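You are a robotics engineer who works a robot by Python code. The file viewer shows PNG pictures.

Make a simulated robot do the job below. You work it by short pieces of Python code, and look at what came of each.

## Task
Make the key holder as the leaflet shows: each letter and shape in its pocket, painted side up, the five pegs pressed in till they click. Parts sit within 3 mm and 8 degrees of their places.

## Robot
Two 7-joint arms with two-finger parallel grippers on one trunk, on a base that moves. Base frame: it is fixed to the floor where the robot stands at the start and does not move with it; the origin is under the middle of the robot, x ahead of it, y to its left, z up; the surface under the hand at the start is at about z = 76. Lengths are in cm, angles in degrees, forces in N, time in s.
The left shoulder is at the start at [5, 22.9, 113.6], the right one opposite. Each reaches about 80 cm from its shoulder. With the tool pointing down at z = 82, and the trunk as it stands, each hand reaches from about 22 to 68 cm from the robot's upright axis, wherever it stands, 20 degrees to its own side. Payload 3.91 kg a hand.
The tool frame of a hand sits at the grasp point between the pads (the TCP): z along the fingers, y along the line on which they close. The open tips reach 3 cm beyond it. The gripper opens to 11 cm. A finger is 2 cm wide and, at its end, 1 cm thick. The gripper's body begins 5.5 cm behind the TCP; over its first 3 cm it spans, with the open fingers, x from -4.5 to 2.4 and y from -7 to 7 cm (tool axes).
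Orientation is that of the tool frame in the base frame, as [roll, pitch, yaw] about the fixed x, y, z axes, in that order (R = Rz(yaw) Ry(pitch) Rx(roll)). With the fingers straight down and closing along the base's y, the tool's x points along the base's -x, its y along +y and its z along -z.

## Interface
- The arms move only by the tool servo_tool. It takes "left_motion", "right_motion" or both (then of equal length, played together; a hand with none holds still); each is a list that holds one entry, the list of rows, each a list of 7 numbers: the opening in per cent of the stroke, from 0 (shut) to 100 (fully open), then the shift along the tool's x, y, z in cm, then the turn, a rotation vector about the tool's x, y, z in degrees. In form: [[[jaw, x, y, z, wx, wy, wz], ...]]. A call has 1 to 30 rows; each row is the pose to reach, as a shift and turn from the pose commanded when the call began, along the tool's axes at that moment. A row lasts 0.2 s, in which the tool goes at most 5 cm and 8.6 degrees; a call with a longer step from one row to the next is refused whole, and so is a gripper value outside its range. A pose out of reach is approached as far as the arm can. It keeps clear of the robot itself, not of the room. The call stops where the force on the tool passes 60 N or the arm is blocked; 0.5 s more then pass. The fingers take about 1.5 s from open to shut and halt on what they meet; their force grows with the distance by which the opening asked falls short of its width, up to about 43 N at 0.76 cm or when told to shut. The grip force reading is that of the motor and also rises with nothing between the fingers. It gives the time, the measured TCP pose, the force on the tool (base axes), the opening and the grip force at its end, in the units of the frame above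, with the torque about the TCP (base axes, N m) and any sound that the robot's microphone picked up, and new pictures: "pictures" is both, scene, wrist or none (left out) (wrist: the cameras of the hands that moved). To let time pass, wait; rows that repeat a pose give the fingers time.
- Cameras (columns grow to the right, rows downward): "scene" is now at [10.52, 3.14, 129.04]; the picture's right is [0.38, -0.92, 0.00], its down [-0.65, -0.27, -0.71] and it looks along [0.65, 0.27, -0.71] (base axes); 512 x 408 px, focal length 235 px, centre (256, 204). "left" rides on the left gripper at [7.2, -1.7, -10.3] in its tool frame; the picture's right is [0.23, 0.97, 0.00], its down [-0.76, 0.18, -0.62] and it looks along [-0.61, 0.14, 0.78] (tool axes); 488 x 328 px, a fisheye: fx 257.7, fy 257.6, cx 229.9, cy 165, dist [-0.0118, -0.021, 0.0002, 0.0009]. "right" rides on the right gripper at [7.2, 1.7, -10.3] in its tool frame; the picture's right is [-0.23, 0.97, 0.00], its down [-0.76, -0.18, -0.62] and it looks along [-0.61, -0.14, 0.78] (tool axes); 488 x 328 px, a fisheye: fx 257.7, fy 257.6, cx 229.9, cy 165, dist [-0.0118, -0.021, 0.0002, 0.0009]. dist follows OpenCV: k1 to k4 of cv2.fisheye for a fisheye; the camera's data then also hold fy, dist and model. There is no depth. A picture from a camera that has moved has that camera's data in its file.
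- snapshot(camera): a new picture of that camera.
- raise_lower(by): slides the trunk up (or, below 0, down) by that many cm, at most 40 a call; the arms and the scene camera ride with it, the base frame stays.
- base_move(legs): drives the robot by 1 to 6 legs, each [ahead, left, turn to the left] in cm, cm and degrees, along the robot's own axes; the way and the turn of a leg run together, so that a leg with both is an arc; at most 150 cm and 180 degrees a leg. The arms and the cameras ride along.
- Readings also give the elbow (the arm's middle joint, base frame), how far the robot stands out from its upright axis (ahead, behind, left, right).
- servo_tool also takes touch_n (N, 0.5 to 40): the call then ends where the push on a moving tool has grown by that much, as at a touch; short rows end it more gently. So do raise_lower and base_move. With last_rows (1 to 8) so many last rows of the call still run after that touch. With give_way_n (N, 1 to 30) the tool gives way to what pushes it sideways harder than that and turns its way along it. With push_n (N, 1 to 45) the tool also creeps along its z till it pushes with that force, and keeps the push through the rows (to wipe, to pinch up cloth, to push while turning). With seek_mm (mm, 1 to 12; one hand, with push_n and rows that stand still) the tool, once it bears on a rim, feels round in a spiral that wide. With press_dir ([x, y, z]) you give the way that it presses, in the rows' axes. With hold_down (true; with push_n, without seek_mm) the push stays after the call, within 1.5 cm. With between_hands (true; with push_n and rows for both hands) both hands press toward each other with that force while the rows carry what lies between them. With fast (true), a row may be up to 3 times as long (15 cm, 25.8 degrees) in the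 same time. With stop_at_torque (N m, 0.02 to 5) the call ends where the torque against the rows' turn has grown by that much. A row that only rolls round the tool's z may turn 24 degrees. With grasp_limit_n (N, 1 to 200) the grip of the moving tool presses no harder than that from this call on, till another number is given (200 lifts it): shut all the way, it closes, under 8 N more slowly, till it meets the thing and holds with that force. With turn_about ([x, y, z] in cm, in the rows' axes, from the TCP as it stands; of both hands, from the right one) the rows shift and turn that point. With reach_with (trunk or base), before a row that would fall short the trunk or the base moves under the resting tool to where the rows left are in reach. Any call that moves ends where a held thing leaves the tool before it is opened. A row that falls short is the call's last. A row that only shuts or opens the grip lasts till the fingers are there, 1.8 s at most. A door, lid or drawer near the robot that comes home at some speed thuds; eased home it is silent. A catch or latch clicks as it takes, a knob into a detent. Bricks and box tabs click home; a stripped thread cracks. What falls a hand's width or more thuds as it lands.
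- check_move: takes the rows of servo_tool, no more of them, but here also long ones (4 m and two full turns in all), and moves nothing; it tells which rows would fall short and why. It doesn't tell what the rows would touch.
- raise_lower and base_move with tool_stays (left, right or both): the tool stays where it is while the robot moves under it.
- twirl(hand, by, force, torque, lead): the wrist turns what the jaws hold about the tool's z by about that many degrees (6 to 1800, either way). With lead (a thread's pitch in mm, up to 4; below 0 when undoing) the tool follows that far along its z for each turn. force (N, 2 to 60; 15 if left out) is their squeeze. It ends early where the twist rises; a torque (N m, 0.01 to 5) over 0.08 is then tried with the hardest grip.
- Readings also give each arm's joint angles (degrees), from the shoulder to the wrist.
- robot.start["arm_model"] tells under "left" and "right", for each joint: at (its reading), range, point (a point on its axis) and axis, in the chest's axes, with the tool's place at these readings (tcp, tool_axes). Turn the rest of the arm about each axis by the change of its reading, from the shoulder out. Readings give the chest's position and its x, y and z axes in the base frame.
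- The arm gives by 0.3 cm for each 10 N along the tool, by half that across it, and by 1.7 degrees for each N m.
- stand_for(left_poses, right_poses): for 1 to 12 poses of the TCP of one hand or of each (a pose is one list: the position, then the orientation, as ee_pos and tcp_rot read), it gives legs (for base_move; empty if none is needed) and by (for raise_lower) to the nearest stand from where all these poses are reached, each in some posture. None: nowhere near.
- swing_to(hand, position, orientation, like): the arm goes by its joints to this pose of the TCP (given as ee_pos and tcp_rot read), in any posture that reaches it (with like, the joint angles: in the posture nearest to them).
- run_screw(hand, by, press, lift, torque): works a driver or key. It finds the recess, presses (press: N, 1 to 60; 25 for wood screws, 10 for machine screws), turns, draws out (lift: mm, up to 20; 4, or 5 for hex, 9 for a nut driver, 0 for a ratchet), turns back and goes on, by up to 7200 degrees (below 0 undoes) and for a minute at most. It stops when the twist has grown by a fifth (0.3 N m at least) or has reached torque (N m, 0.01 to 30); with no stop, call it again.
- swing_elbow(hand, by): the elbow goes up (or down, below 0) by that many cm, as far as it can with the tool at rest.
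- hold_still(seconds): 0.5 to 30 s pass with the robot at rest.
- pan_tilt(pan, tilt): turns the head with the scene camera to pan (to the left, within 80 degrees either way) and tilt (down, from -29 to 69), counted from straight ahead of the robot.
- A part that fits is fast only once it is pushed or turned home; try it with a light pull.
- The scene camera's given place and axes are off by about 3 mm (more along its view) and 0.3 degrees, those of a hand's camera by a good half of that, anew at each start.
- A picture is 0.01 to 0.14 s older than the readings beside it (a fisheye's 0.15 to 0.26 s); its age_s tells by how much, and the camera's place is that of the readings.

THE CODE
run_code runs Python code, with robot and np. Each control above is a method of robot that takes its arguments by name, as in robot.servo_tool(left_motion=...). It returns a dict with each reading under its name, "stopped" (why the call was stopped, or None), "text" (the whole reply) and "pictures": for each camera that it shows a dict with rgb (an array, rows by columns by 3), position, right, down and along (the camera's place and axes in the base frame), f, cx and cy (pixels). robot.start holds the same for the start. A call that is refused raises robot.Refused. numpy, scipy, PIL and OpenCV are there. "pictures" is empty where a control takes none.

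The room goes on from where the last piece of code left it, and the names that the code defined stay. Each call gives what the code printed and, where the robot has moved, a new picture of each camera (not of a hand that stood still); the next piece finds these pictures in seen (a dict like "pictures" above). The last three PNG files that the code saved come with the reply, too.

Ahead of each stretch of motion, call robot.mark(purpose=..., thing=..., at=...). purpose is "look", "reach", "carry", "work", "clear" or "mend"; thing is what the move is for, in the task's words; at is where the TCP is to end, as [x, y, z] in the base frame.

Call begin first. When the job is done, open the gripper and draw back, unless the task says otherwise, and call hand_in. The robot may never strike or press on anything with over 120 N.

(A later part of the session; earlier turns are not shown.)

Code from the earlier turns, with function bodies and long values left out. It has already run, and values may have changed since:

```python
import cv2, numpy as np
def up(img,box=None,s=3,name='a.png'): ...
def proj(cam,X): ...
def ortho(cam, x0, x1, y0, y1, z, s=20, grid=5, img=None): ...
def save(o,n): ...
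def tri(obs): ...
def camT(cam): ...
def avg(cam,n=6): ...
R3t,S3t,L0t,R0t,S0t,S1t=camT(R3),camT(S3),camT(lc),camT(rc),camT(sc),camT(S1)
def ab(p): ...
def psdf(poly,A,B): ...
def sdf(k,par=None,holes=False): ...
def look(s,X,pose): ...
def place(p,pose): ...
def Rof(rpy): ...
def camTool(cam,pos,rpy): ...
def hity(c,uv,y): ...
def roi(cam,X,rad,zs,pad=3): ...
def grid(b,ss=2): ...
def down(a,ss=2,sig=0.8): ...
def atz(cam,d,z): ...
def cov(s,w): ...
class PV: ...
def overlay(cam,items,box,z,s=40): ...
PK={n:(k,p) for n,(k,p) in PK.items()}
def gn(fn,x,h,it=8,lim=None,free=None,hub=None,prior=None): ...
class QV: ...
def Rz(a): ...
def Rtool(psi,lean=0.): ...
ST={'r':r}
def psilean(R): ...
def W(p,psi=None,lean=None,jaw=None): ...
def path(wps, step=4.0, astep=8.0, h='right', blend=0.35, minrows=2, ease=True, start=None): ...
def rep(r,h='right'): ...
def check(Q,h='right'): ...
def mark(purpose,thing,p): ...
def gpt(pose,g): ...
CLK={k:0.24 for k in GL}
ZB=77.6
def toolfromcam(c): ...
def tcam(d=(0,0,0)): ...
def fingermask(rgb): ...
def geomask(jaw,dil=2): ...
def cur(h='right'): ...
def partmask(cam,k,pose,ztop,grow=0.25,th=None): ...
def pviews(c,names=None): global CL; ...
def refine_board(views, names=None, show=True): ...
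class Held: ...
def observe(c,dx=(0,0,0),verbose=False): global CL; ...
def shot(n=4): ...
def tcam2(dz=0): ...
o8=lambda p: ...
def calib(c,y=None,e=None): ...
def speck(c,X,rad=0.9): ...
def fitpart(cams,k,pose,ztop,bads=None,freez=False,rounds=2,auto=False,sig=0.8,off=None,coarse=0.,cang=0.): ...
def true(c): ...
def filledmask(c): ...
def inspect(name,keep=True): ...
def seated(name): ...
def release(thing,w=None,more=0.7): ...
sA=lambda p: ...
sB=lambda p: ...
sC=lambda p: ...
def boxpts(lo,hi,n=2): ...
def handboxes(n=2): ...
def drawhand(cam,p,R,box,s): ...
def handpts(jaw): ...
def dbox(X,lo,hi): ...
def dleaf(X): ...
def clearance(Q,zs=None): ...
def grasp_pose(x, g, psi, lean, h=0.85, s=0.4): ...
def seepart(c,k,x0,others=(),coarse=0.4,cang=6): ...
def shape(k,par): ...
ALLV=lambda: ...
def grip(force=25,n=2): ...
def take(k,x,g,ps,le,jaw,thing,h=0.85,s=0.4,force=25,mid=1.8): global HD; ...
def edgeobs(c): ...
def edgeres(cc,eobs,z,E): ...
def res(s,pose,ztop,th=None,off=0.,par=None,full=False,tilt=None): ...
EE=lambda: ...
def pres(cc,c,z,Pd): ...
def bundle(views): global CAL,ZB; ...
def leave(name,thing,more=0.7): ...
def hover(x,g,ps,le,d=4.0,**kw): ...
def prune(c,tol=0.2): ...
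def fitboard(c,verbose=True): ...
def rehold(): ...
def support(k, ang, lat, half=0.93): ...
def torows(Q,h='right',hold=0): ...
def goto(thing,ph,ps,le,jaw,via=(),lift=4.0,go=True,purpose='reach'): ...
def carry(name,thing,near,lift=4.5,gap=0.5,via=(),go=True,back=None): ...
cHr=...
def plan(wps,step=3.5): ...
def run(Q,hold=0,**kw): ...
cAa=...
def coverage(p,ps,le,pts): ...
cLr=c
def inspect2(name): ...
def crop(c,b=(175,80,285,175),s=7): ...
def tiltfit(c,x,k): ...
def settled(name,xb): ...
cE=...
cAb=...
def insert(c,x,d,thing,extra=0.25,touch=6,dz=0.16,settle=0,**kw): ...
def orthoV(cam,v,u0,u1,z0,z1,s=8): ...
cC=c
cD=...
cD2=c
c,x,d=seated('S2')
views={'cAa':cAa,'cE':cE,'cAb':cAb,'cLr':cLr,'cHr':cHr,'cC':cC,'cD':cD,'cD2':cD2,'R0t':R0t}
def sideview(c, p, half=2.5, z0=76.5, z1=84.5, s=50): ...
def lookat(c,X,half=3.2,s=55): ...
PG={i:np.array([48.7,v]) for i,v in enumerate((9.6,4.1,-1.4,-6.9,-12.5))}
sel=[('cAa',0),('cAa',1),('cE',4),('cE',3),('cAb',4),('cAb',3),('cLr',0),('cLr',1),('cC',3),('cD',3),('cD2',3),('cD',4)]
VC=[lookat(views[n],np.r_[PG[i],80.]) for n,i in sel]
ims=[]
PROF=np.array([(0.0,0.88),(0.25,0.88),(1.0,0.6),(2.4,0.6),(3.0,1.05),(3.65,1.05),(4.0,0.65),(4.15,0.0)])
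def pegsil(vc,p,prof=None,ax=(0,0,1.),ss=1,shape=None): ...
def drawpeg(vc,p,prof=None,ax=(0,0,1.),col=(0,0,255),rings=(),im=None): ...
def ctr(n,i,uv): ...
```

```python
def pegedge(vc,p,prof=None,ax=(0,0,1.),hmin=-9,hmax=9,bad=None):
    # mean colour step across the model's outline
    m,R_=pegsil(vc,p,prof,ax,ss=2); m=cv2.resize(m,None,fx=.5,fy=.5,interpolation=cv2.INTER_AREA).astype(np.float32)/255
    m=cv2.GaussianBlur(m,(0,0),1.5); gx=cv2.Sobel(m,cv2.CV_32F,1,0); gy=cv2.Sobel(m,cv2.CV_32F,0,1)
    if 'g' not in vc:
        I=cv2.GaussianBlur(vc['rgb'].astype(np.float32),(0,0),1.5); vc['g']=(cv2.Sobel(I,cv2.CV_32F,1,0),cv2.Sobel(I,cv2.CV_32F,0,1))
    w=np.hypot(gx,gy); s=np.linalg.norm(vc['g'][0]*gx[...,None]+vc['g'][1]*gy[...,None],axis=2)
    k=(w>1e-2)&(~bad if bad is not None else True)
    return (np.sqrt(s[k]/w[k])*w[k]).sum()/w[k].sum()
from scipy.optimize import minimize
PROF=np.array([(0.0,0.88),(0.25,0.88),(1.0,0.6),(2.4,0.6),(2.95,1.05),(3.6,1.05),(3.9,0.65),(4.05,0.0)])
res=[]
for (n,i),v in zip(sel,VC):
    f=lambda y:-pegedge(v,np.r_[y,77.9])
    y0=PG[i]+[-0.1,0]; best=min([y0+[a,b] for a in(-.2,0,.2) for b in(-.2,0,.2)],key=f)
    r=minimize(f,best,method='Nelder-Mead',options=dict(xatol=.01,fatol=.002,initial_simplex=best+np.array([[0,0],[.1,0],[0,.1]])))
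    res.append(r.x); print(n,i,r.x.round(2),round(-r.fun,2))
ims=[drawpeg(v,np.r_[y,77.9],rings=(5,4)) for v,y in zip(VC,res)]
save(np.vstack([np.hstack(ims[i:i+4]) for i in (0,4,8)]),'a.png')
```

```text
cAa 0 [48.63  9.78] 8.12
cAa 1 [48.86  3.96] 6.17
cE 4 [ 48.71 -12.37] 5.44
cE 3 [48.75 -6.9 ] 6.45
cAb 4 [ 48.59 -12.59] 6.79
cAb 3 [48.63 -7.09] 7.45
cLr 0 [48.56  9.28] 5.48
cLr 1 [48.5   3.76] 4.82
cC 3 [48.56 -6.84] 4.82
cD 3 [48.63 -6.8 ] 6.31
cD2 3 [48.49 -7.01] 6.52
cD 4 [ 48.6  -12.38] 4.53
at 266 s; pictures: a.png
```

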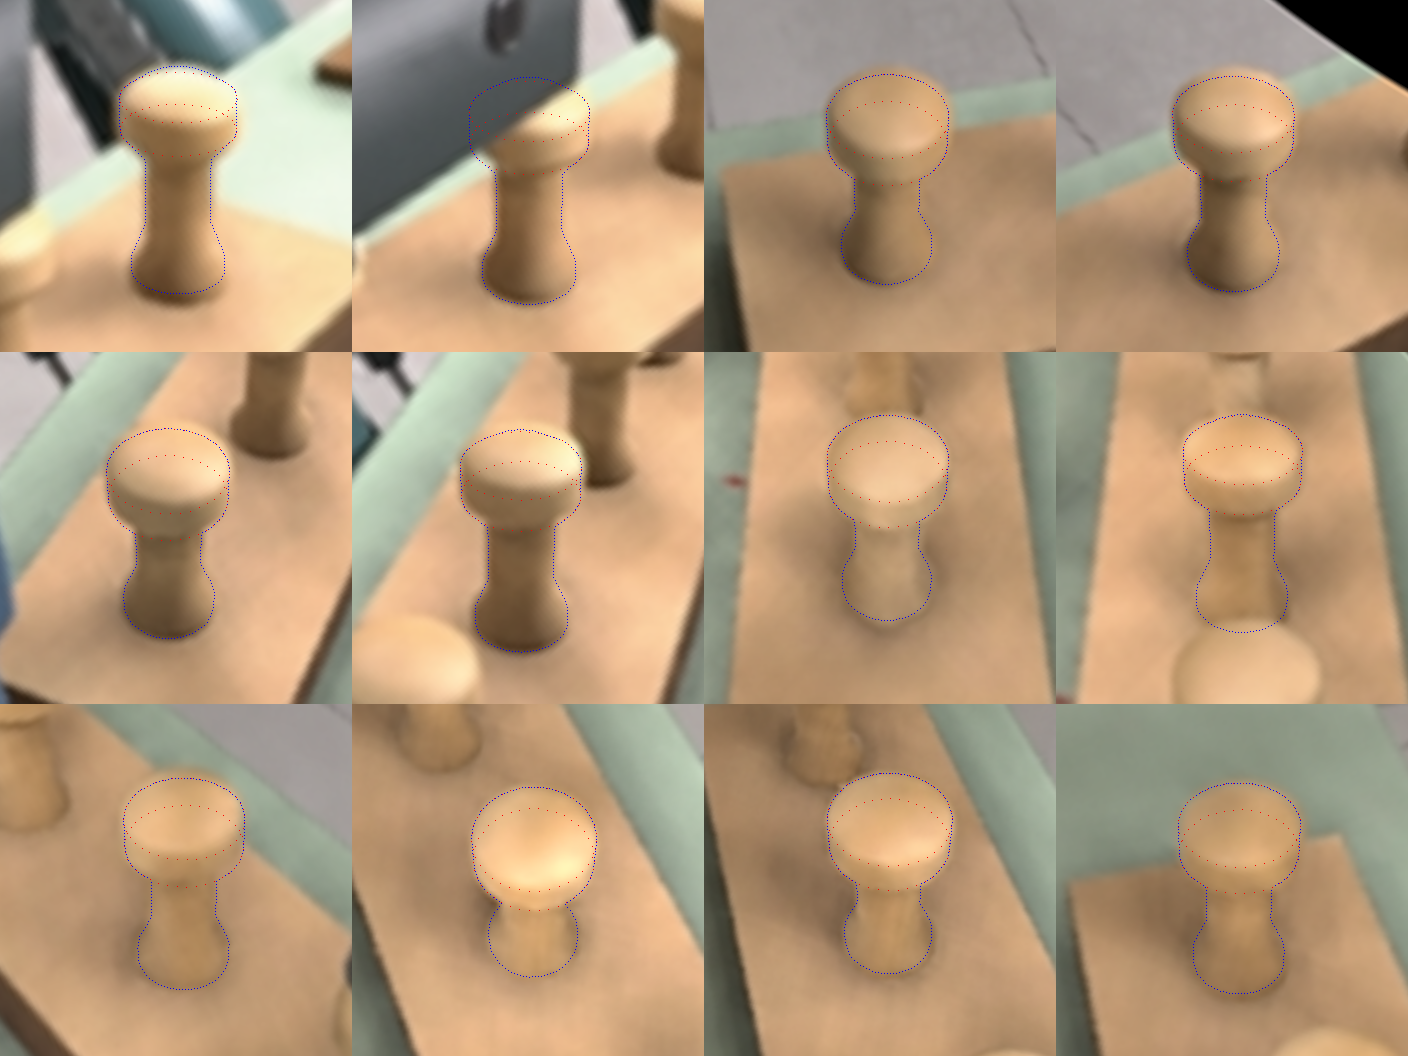

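```python
PROF=np.array([(0.0,0.88),(0.25,0.88),(1.0,0.6),(2.45,0.6),(3.0,1.06),(3.7,1.06),(4.02,0.68),(4.2,0.0)]); ZR=77.85
PG={i:np.array([48.58,v]) for i,v in enumerate((9.5,4.0,-1.45,-6.93,-12.42))}
def seepeg(c,p0,z=ZR,prof=None,name='a.png'):
    v=lookat(c,np.r_[p0,z+2.1]); bm=dict(c); bm['rgb']=np.dstack([geomask(c['jaw'],2).astype(np.uint8)*255]*3); bad=lookat(bm,np.r_[p0,z+2.1])['rgb'][...,0]>60
    f=lambda y:-pegedge(v,np.r_[y,z],prof,bad=bad)
    best=min([p0+[a,b] for a in np.arange(-.4,.41,.1) for b in np.arange(-.4,.41,.1)],key=f)
    r=minimize(f,best,method='Nelder-Mead',options=dict(xatol=.01,fatol=.002,initial_simplex=best+np.array([[0,0],[.06,0],[0,.06]])))
    print('peg',r.x.round(2),round(-r.fun,2),'el',round(v['el']))
    im=np.hstack([drawpeg(v,np.r_[r.x,z],prof,rings=(5,4)),v['rgb']]); save(cv2.resize(im,None,fx=2,fy=2,interpolation=cv2.INTER_LINEAR),name)
    return r.x
ph=np.r_[PG[0],86.0]
ok=goto('peg',ph,-90,0,3.6,via=[W((48,18,86.6),-150,-12,4.2)],lift=4.2)
if ok:
    c=shot(); cP0=c; y=seepeg(c,PG[0]); up(c['rgb'],s=2,name='b.png')
```

```text
least room: wall,sill,leaflet(hand),leaflet(arm),pegs,reach [34.2 29.9 10.8 20.4  1.2 25.7]
check: every row is in reach
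21 {}
tcp [48.65  9.42 86.03] psi,lean,roll [-90.    0.   -0.1] jaw 3.63 grip 0.0 F [0.9 0.3 0.2] q [107.6, 84.7, -107.6, 116.3, -88.6, 89.2, -59.2] elbow [ 21.8  -4.3 105.2] chest z 104.51 stopped None t 270.5
  > right joints allow a turn about the tool's z of: [230.0, -110.0]
peg [48.56  9.66] 5.27 el 66
at 271 s; pictures: scene, right, a.png, b.png
```

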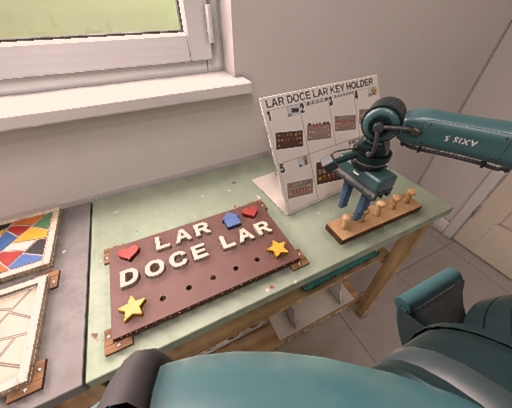

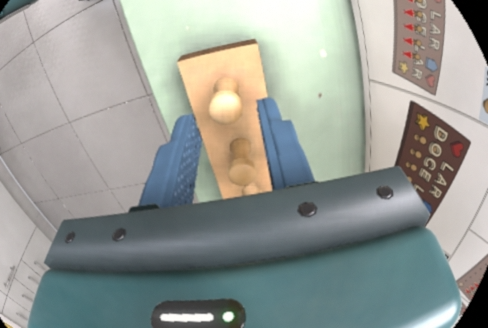

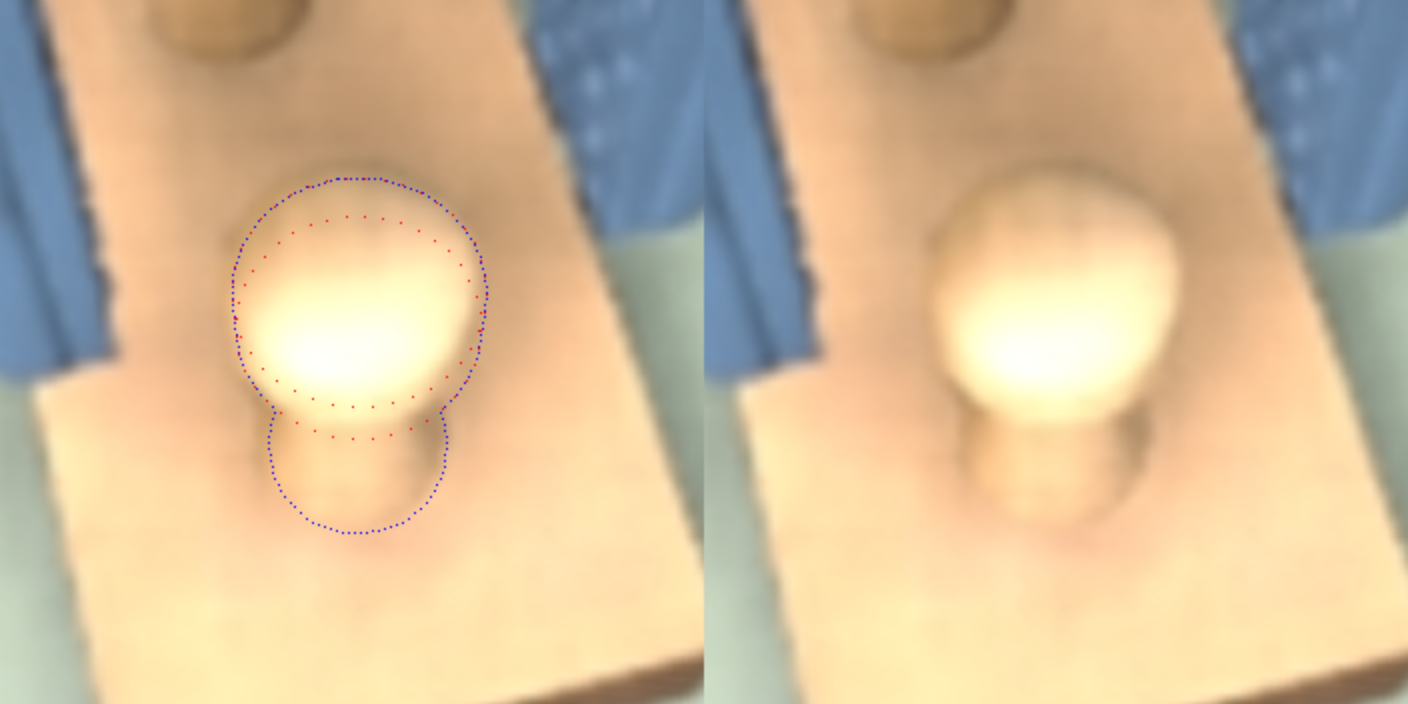

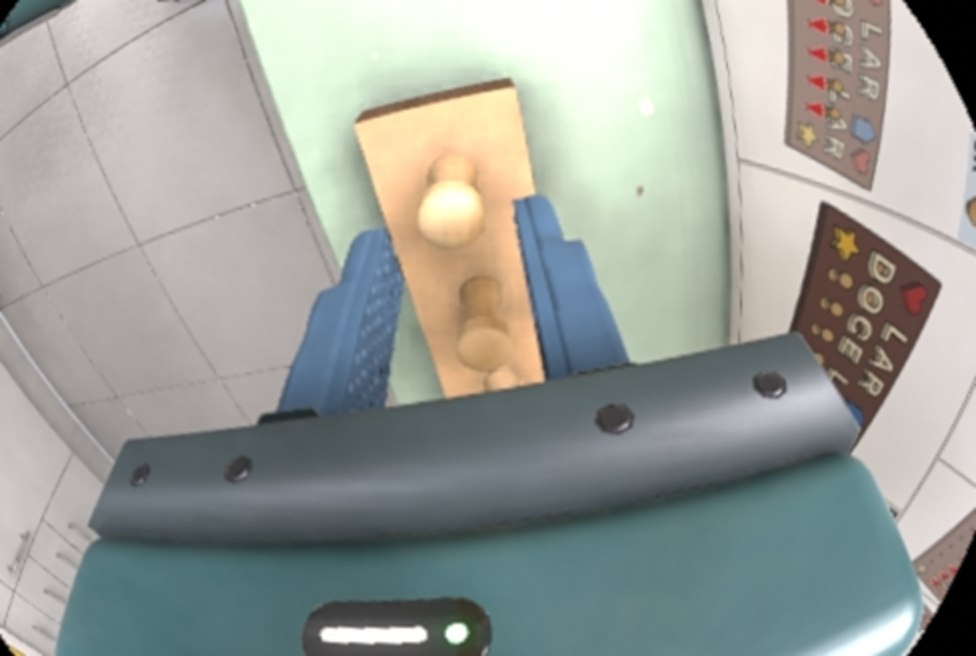

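```python
def takepeg(y,z=82.0):
    pg=np.r_[y,z]; mark('reach','peg',pg)
    Q=path([W(pg+[0,0,2.0],-90,0,3.6),W(pg)],step=1.8)
    r=run(Q,touch_n=6)
    if r['stopped']: return None
    grip(200)
    c=shot(); return c
c=takepeg(np.array([48.61,9.52])); cP0g=c
y=seepeg(c,np.array([48.61,9.52])); up(c['rgb'],s=2,name='b.png')
```

```text
tcp [48.53  9.68 81.87] psi,lean,roll [-90.  -0.  -0.] jaw 3.63 grip 0.1 F [ 0.3 -0.1 -0.9] q [102.4, 84.3, -110.1, 116.3, -92.4, 82.4, -58.6] elbow [ 22.1  -4.4 104.7] chest z 104.51 stopped None t 272.6
  > right joints allow a turn about the tool's z of: [230.0, -110.0]
tcp [48.53  9.67 81.86] psi,lean,roll [-90.  -0.  -0.] jaw 2.03 grip 42.3 F [ 0.1 -0.  -0.2] q [102.4, 84.3, -110.1, 116.3, -92.4, 82.4, -58.6] elbow [ 22.1  -4.4 104.7] chest z 104.51 stopped None t 273.6
  > right joints allow a turn about the tool's z of: [230.0, -110.0]
peg [48.77  9.69] 5.9 el 59
at 274 s; pictures: scene, right, a.png, b.png
```

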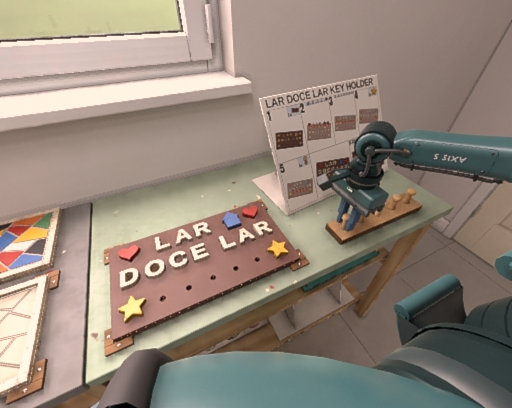

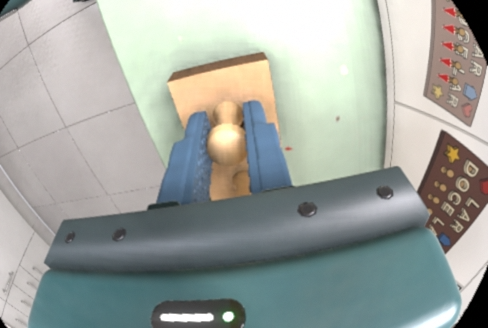

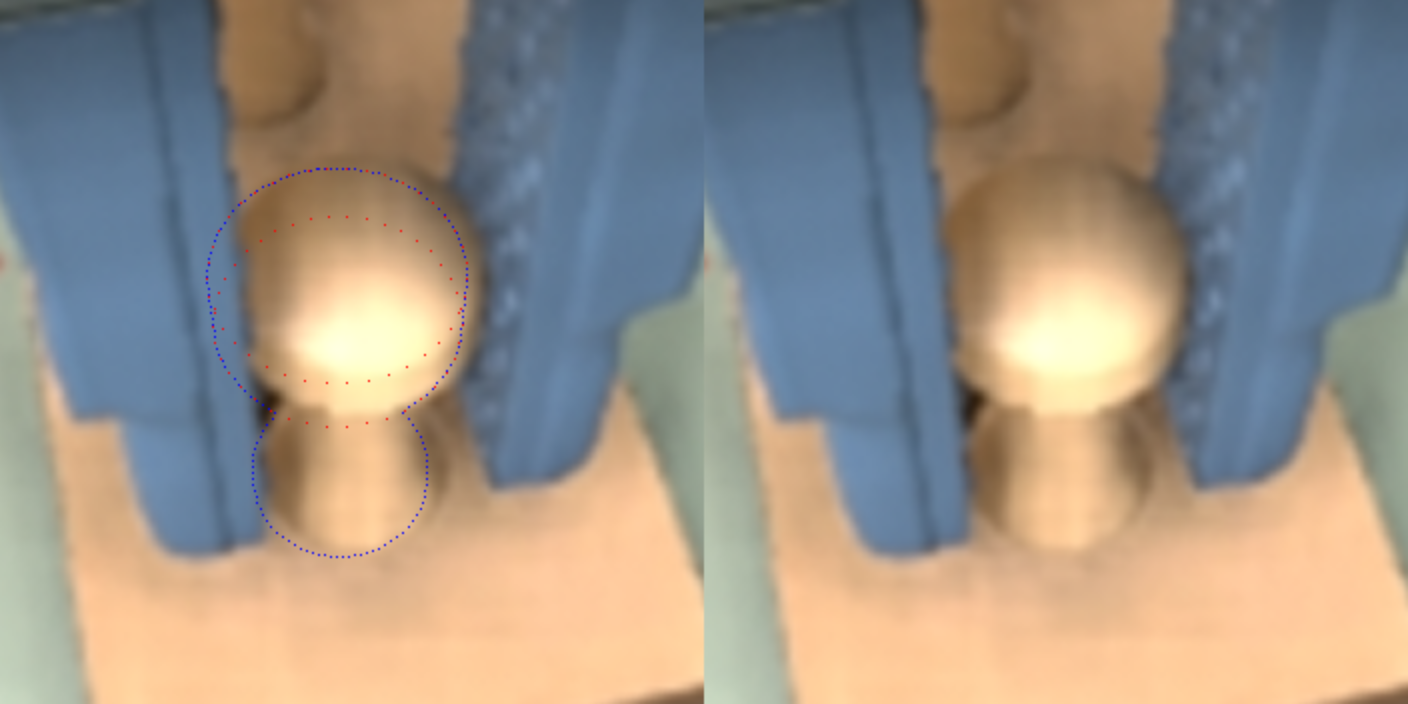

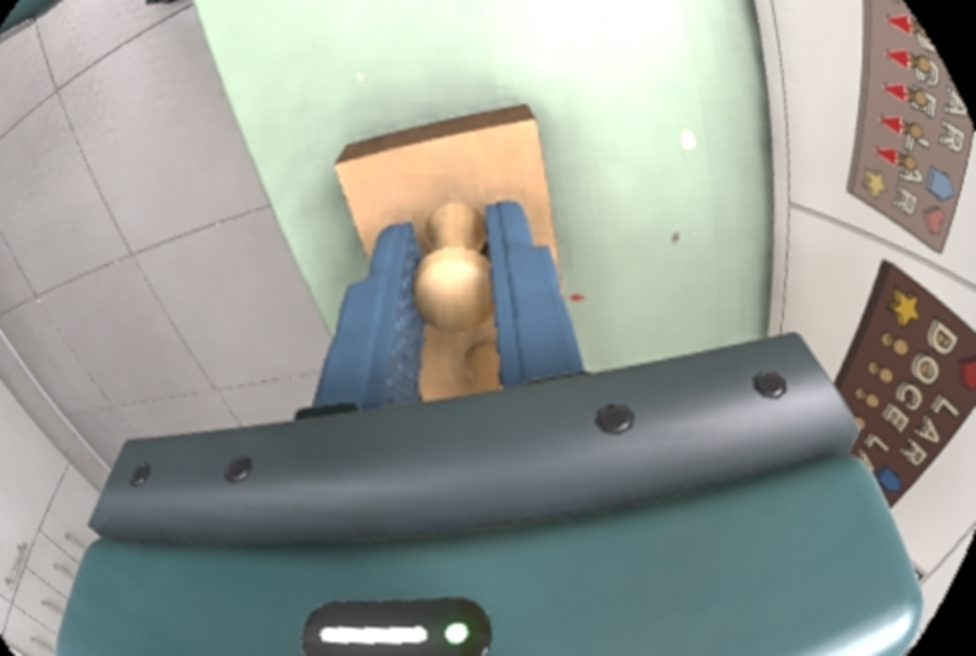

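```python
p0,R0=cur(); mark('carry','peg',np.r_[PK['P1'][1][:2],83.6])
rows=[[0,0,0,-z,0,0,0] for z in (0.3,0.8,1.3,1.8,2.3,2.8)]
r=robot.servo_tool(right_motion=[rows],touch_n=8,pictures='none'); ST['r']=r; rep(r)
c=shot(); cP0l=c
v=lookat(c,c['tcp']+[0,0,-2.6]); save(cv2.resize(v['rgb'],None,fx=2.5,fy=2.5),'a.png')
```

```text
tcp [48.42  9.48 84.82] psi,lean,roll [-90.   -0.1  -0.1] jaw 2.03 grip 42.7 F [-0.1 -0.9  0.8] q [104.8, 84.9, -106.8, 116.6, -89.8, 87.5, -59.1] elbow [ 21.6  -4.4 105.2] chest z 104.51 stopped None t 275.2
  > right joints allow a turn about the tool's z of: [230.0, -110.0]
at 275 s; pictures: scene, right, a.png
```

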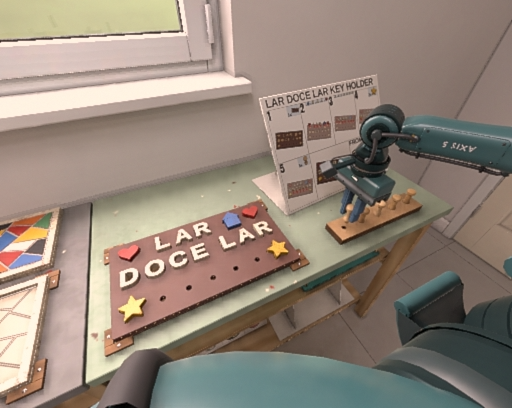

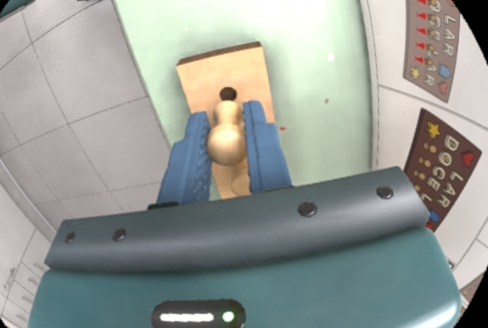

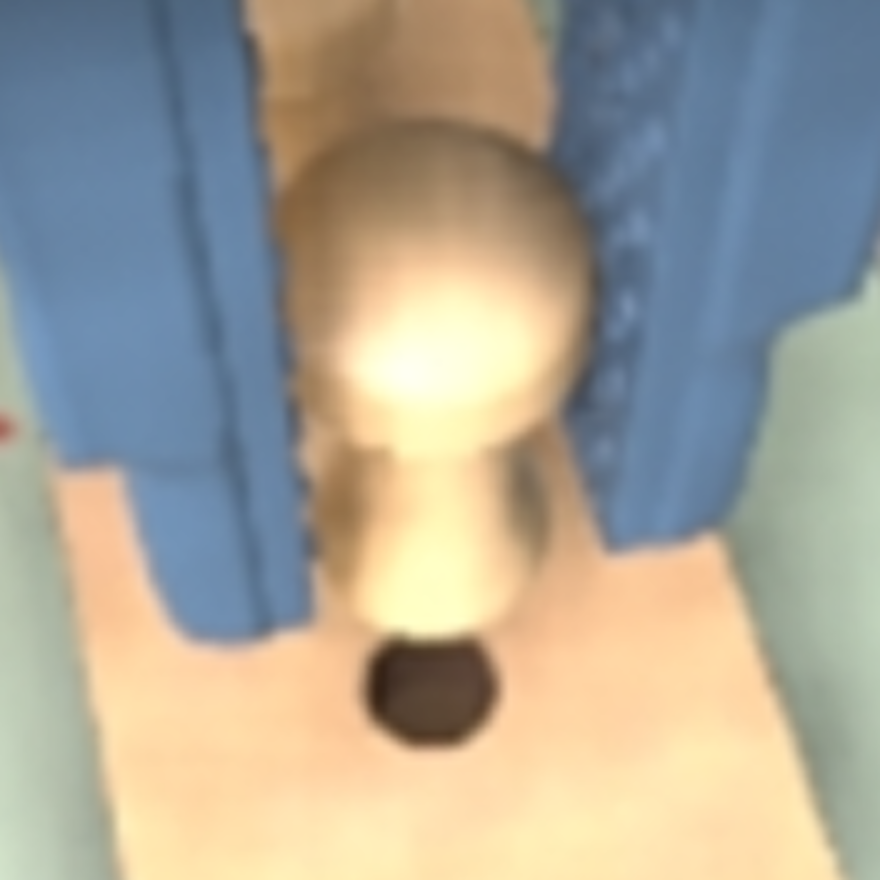

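```python
def carrypeg(name,off,z=83.6,pre=()):
    p0,R0=cur(); p=np.r_[PK[name][1][:2]-off,z]
    Q,kw=plan(list(pre)+[W((p0[0]+0.1,p0[1]+3.0,85.6),-90,0),W(p+[0,-2.0,85.6-z]),W(p)],step=4.0); ck=check(Q); print(len(Q),kw)
    if 'every row' in ck['text']:
        mark('carry','peg',p); run(Q,hold=2,**kw); return True
    return False
carrypeg('P1',np.array([0.03,-0.12]))
c=shot(); cP0c=c
v=lookat(c,c['tcp']+[0,0,-3.2]); save(cv2.resize(v['rgb'],None,fx=2.5,fy=2.5),'a.png')
S=camT(avg('scene',8)); vs=lookat(S,c['tcp']+[0,0,-3.2],half=5,s=40); save(cv2.resize(vs['rgb'],None,fx=2,fy=2),'b.png')
```

```text
check: every row is in reach
13 {}
tcp [49.75 53.08 83.26] psi,lean,roll [-90.1  -0.1   0.4] jaw 2.03 grip 42.9 F [ 0.2 -0.2  0.8] q [97.6, 8.4, -101.7, 100.9, -84.1, 78.2, 0.5] elbow [ 48.   23.4 108.4] chest z 104.62 stopped None t 278.5
  > right joints allow a turn about the tool's z of: [170.0, -170.0]
at 279 s; pictures: scene, right, a.png, b.png
```

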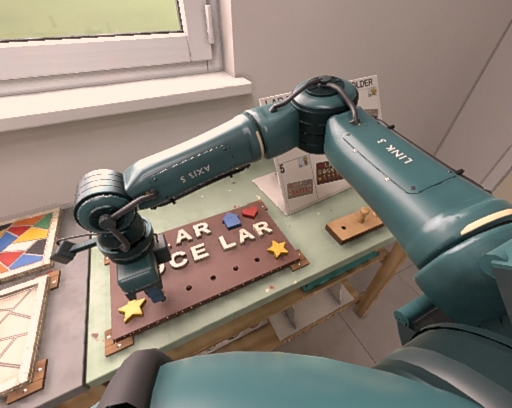

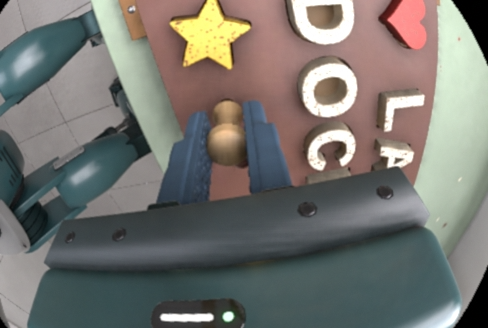

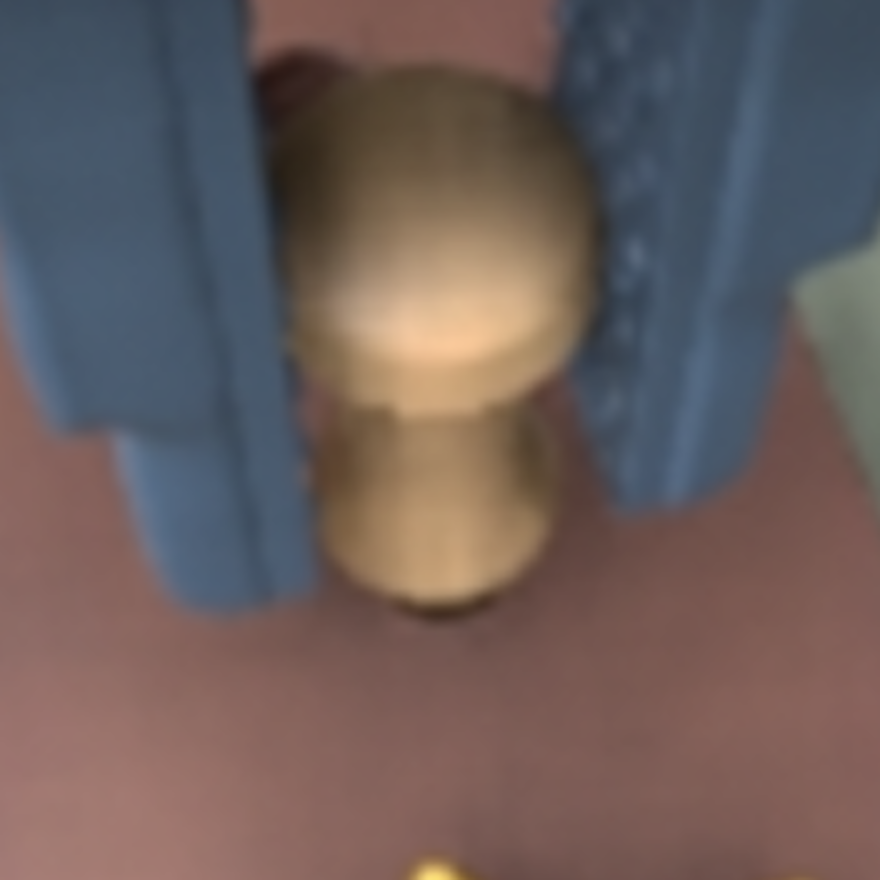

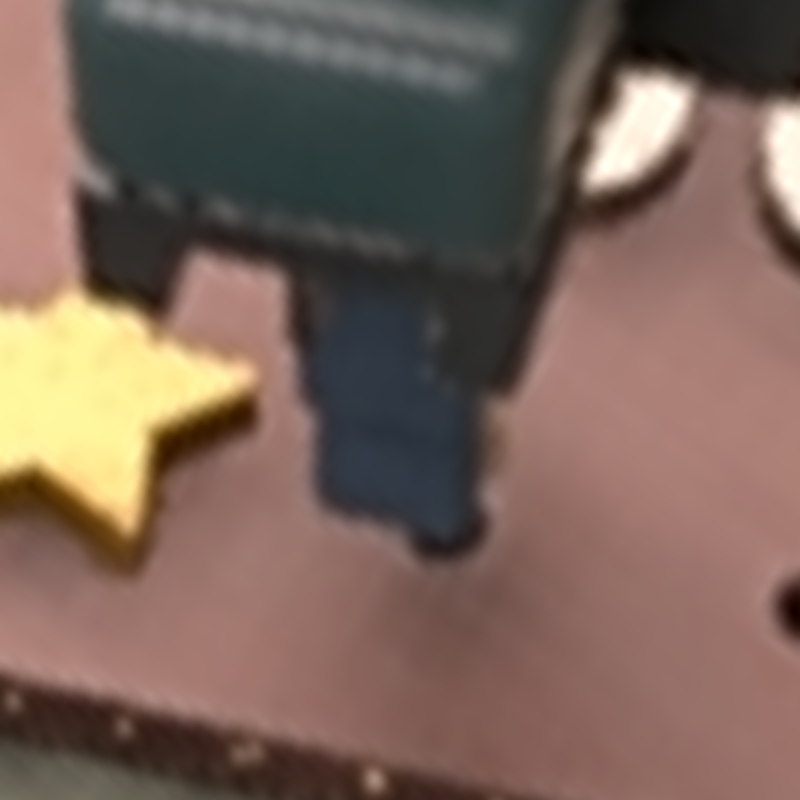

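```python
vv={'cAa':cAa,'cE':cE,'cAb':cAb,'cLr':cLr,'cHr':cHr,'cC':cC,'cD':cD,'cP0':cP0,'cP0g':cP0g,'cP0l':cP0l}
ims=[]
for n,v in vv.items():
    o=ortho(v,44,53,-17,14,77.85,22,grid=0).copy(); cv2.putText(o,n,(5,20),0,.6,(255,0,0),2)
    for u_ in (45.58,51.58): cv2.line(o,(0,int((53-u_)*22)),(681,int((53-u_)*22)),(0,0,255),1)
    for v_ in (12.55,-15.45): cv2.line(o,(int((14-v_)*22),0),(int((14-v_)*22),197),(0,0,255),1)
    ims.append(o)
save(np.vstack([np.hstack(ims[i:i+2]) for i in range(0,10,2)]),'a.png')
```

```text
at 279 s; pictures: a.png
```

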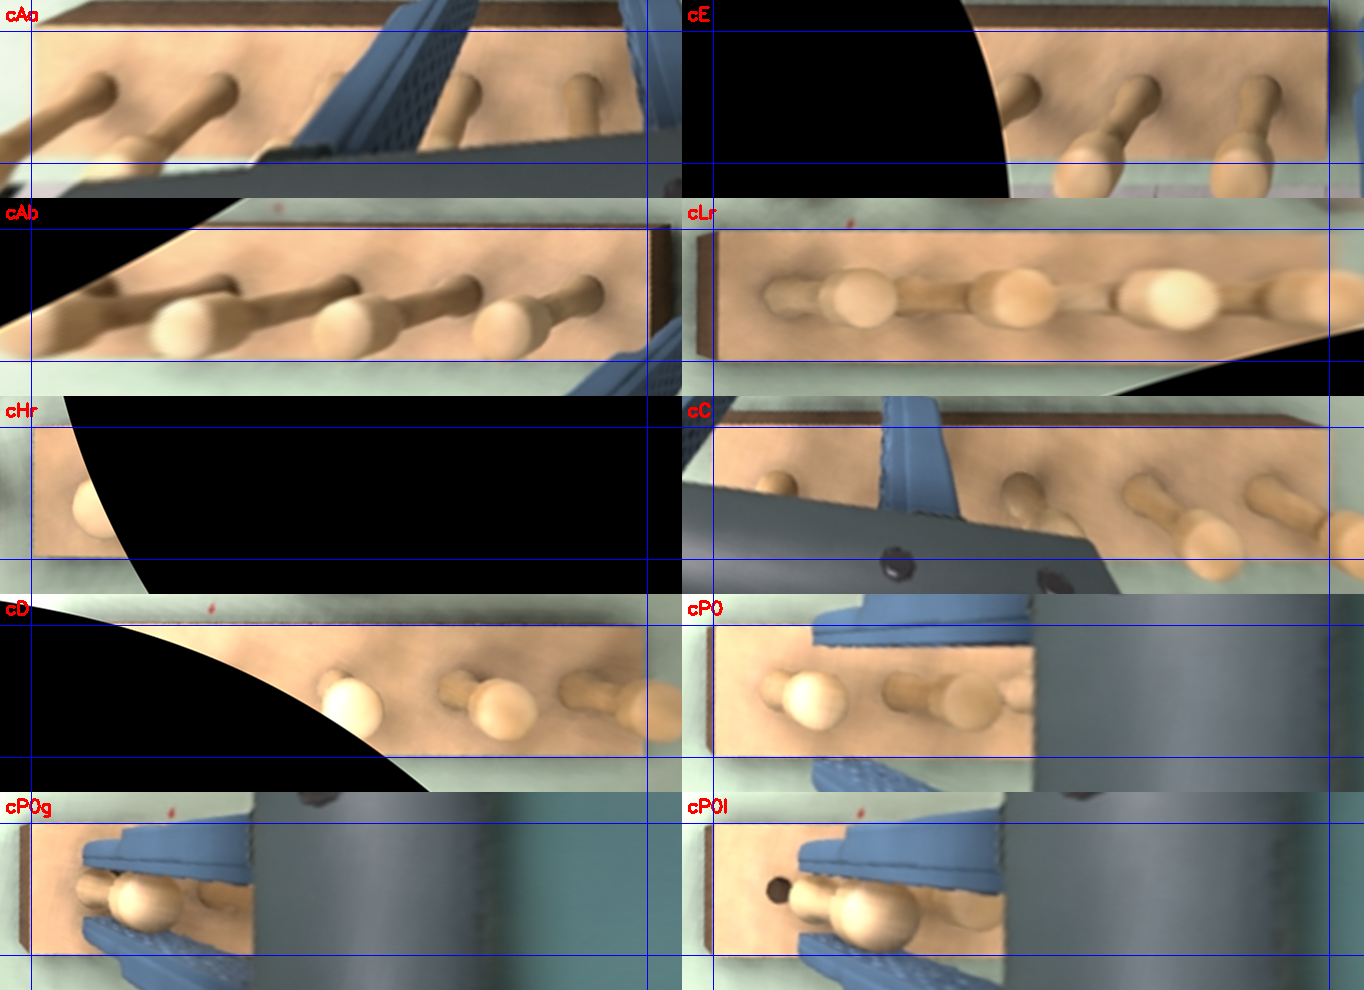

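```python
ZR=77.77
def edgepos(c,axis,lo,hi,a,b,z,ch=lambda o:o[...,0]-o[...,1]):
    # position of the strongest step across 'axis' between lo and hi, averaged over a..b of the other axis
    if axis=='u': o=ch(ortho(c,lo,hi,a,b,z,100,grid=0).astype(float)).mean(1)
    else: o=ch(ortho(c,a,b,lo,hi,z,100,grid=0).astype(float)).mean(0)
    g=np.abs(np.diff(cv2.GaussianBlur(o[:,None],(1,0),0,sigmaY=3)[:,0])); i=np.argmax(g); w=np.clip(g-0.5*g[i],0,None); w[:max(i-15,0)]=0; w[i+16:]=0
    return hi-((np.arange(len(g))*w).sum()/w.sum()+1)/100
lum=lambda o:o.mean(2)
for n in ('cP0','cP0g','cP0l'):
    v=vv[n]; a=edgepos(v,'u',45,46.2,11,12.2,ZR); b=edgepos(v,'u',51,52.2,11,12.2,ZR); e=edgepos(v,'v',12.1,12.9,46.5,50.5,ZR,lum)
    print(n,round(a,2),round(b,2),'w',round(b-a,3),'end',round(e,2),'rel tcp',(np.array([(a+b)/2,e-3.0,ZR])-v['tcp']).round(2))
o=ortho(cP0l,47,50.2,8,11.2,ZR,100,grid=0); m=(o.mean(2)<150).astype(np.uint8); cs,_=cv2.findContours(m,cv2.RETR_LIST,cv2.CHAIN_APPROX_NONE)
cc=max(cs,key=lambda k:-np.linalg.norm(k[:,0].mean(0)-160) if len(k)>100 else -1e9)[:,0].astype(float); cc=cc[cc[:,0]<cc[:,0].mean()+30]
A=np.c_[2*cc,np.ones(len(cc))]; s=np.linalg.lstsq(A,(cc**2).sum(1),rcond=None)[0]; print('rack hole',50.2-(s[1]+.5)/100,11.2-(s[0]+.5)/100,'r',np.sqrt(s[2]+s[0]**2+s[1]**2)/100)
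c=cP0c; c0=dict(c)
print('front edge',edgepos(c,'u',45.3,46.5,52,55.5,ZB),'back',edgepos(c,'u',66.3,67.5,50,56,ZB))
for n in ['S1','D','O','C','L1','H1']:
    k,p=PK[n]
    try:
        xx,e=fitpart([c],k,p,ZB+1.02,[geomask(c['jaw'],1)]); print(n,(xx[:3]-p).round(2),round(e,1))
    except Exception as ex: print(n,'-')
pk=PK['P1'][1]; box=(pk[0]-4,pk[0]+3,pk[1]-7,pk[1]+3)
it=[('hole',PK[n][1],ZB,CLK['hole'],(0,255,255)) for n in('P1','P2')]
save(np.vstack([overlay(c,it,box,ZB,100),overlay(c,[],box,ZB,100)]),'a.png')
```

```text
cP0 45.54 51.65 w 6.107 end 12.51 rel tcp [-0.05  0.09 -8.26]
cP0g 45.57 51.62 w 6.049 end 12.61 rel tcp [ 0.07 -0.06 -4.09]
cP0l 45.45 51.61 w 6.158 end 12.57 rel tcp [ 0.12  0.09 -7.05]
rack hole 48.519713068847736 9.503018837766515 r 0.6351293935313557
front edge 45.97395092948444 back 66.95000715287435
S1 [ 0.11 -0.1   0.08] 8.9
D [ 0.17 -0.05 -0.02] 5.0
O [ 0.02 -0.09  0.46] 5.5
C [ 0.05 -0.01 -0.06] 6.4
L1 [ 0.13  0.03 -0.89] 5.1
H1 [ 0.06  0.03 -0.41] 5.1
at 279 s; pictures: a.png
```

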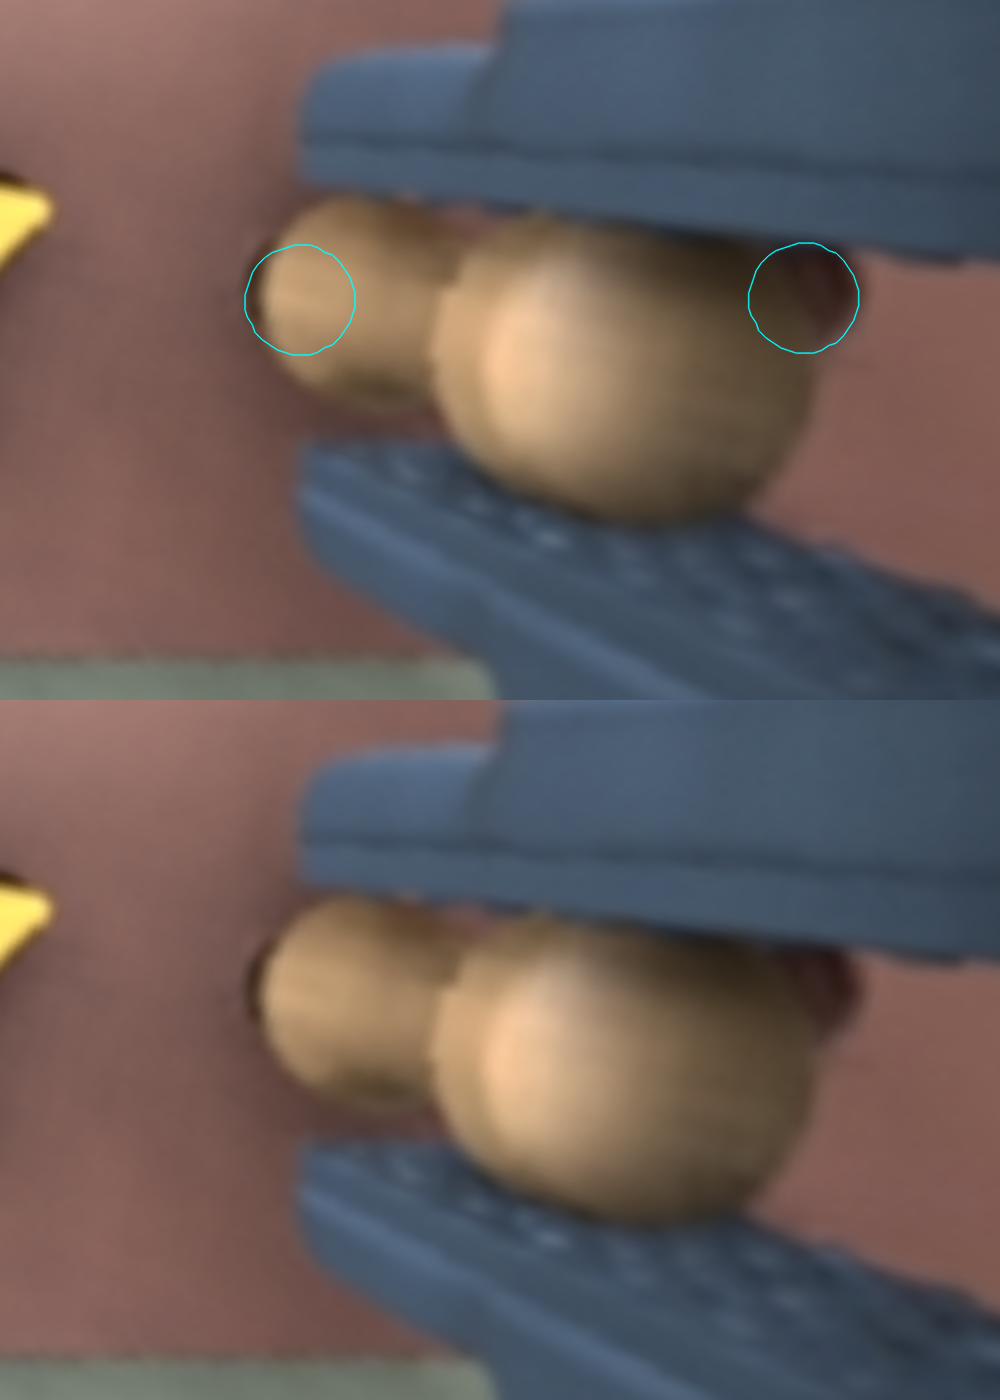

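```python
def seeheld(c,dz=4.09,show=True,fitprof=False):
    z=c['tcp'][2]-dz; v=lookat(c,c['tcp']+[0,0,-2.6]); I=cv2.GaussianBlur(v['rgb'].astype(np.float32),(0,0),1.5)
    bad=cv2.dilate((I[...,2]>I[...,0]+4).astype(np.uint8),cv2.getStructuringElement(cv2.MORPH_ELLIPSE,(17,17)))>0
    ax0=-c['R'][:,2]
    def mk(y): return np.r_[y[:2],z],ax0+[0,(y[2] if len(y)>2 else 0)/3.4,0]
    f=lambda y:-pegedge(v,mk(y)[0],None,mk(y)[1],bad=bad)
    p0=(c['tcp']-ax0*dz)[:2]; best=min([p0+[a,b] for a in np.arange(-.1,.11,.05) for b in np.arange(-.3,.31,.05)],key=f)
    r=minimize(f,best,method='Nelder-Mead',options=dict(xatol=.005,fatol=.001,initial_simplex=best+np.array([[0,0],[.04,0],[0,.04]])))
    b3=np.r_[r.x,0]; r3=minimize(f,b3,method='Nelder-Mead',options=dict(xatol=.005,fatol=.001,initial_simplex=b3+np.vstack([np.zeros(3),np.eye(3)*.04])))
    print('foot',r.x.round(2),'rel',(r.x-p0).round(2),round(-r.fun,2),'| with tilt',r3.x.round(2),round(-r3.fun,2))
    if show:
        im=np.hstack([drawpeg(v,mk(r.x)[0],None,ax0,rings=(5,4)),v['rgb']]); save(cv2.resize(im,None,fx=2,fy=2,interpolation=cv2.INTER_LINEAR),'b.png')
    return r.x,r3.x
PROF=np.array([(0.0,0.9),(0.25,0.9),(1.0,0.6),(2.45,0.6),(3.08,1.06),(3.78,1.06),(4.1,0.68),(4.28,0.0)])
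y,y3=seeheld(c)
```

```text
foot [49.79 53.03] rel [ 0.07 -0.05] 7.13 | with tilt [49.79 53.06 -0.06] 7.25
at 279 s; pictures: b.png
```

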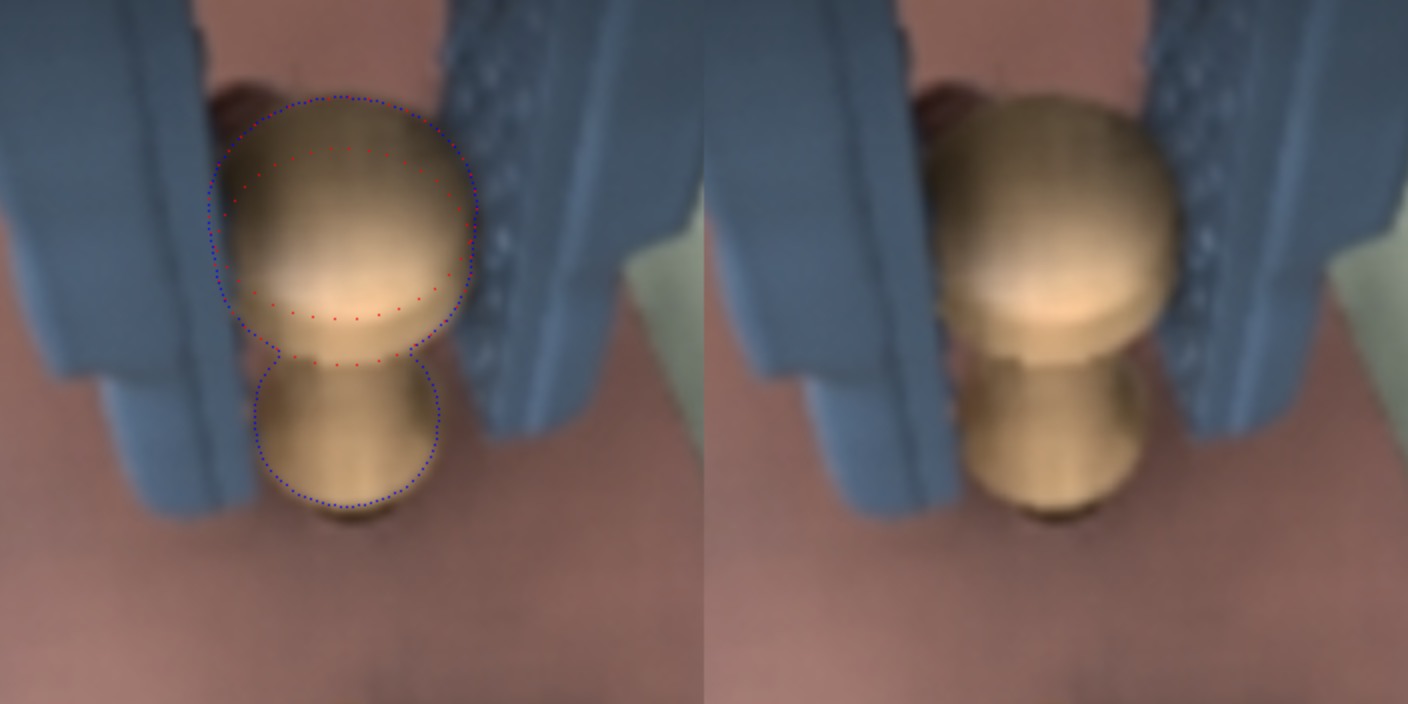

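```python
def lowerpeg(c,d,dz=4.09,touch=4,first=0.15,step=0.16,extra=0.1):
    p,R=c['tcp'],c['R']; h=p[2]-dz-ZB
    zs=[first*0.4,first]+list(np.linspace(first,h+extra,int(np.ceil((h+extra-first)/step))+1)[1:])
    rows=[[0]+(R.T@np.array([d[0]*(0.7 if i==0 else 1),d[1]*(0.7 if i==0 else 1),-z])).tolist()+[0,0,0] for i,z in enumerate(zs)]
    rows+=[rows[-1]]*2
    mark('carry','peg',p+[d[0],d[1],-h])
    r=robot.servo_tool(right_motion=[rows],touch_n=touch,pictures='none'); ST['r']=r; rep(r); print('mean F',r.get('right_mean force'),'torque',r['right_torque'])
    return r
r=lowerpeg(c,(-0.12,-0.18))
c=shot(); cP0t=c; print('foot above board',round(c['tcp'][2]-4.09-ZB,2)); y,y3=seeheld(c)
print('front edge',edgepos(c,'u',45.3,46.5,52,55.5,ZB),'back',edgepos(c,'u',66.3,67.5,50,56,ZB))
for n in ['S1','D','O','C','L1','H1']:
    k,p=PK[n]
    try:
        xx,e=fitpart([c],k,p,ZB+1.02,[geomask(c['jaw'],1)]); print(n,(xx[:3]-p).round(2),round(e,1))
    except Exception as ex: print(n,'-')
```

```text
tcp [49.48 53.02 82.49] psi,lean,roll [-90.    0.1   0.4] jaw 2.03 grip 42.9 F [ 0.8  0.  -0.6] q [96.8, 8.4, -102.5, 101.1, -85.1, 77.5, 0.8] elbow [ 48.1  23.3 107.8] chest z 104.61 stopped stopped in row 10 (right hand): the force on the tool changed by as much as was asked; the commanded pose now lies on the row's line, as far along as the tool got t 281.0
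  > right joints allow a turn about the tool's z of: [170.0, -170.0]
  > stopped in row 10 (right hand): the force on the tool changed by as much as was asked; the commanded pose now lies on the row's line, as far along as the tool got
mean F None torque [-0.05, 0.01, -0.02]
foot above board 0.86
foot [49.49 52.93] rel [ 0.05 -0.09] 7.19 | with tilt [49.5  52.92  0.03] 7.23
front edge 45.752670703982666 back 66.90522546001348
S1 [-0.09 -0.08  0.21] 9.2
D [ 0.03 -0.01 -0.16] 5.7
O [-0.1  -0.09 -1.81] 6.2
C [-0.06 -0.05 -0.06] 7.3
L1 [ 0.06  0.02 -0.7 ] 5.8
H1 [-0.03  0.08 -0.4 ] 5.4
at 281 s; pictures: scene, right, b.png
```

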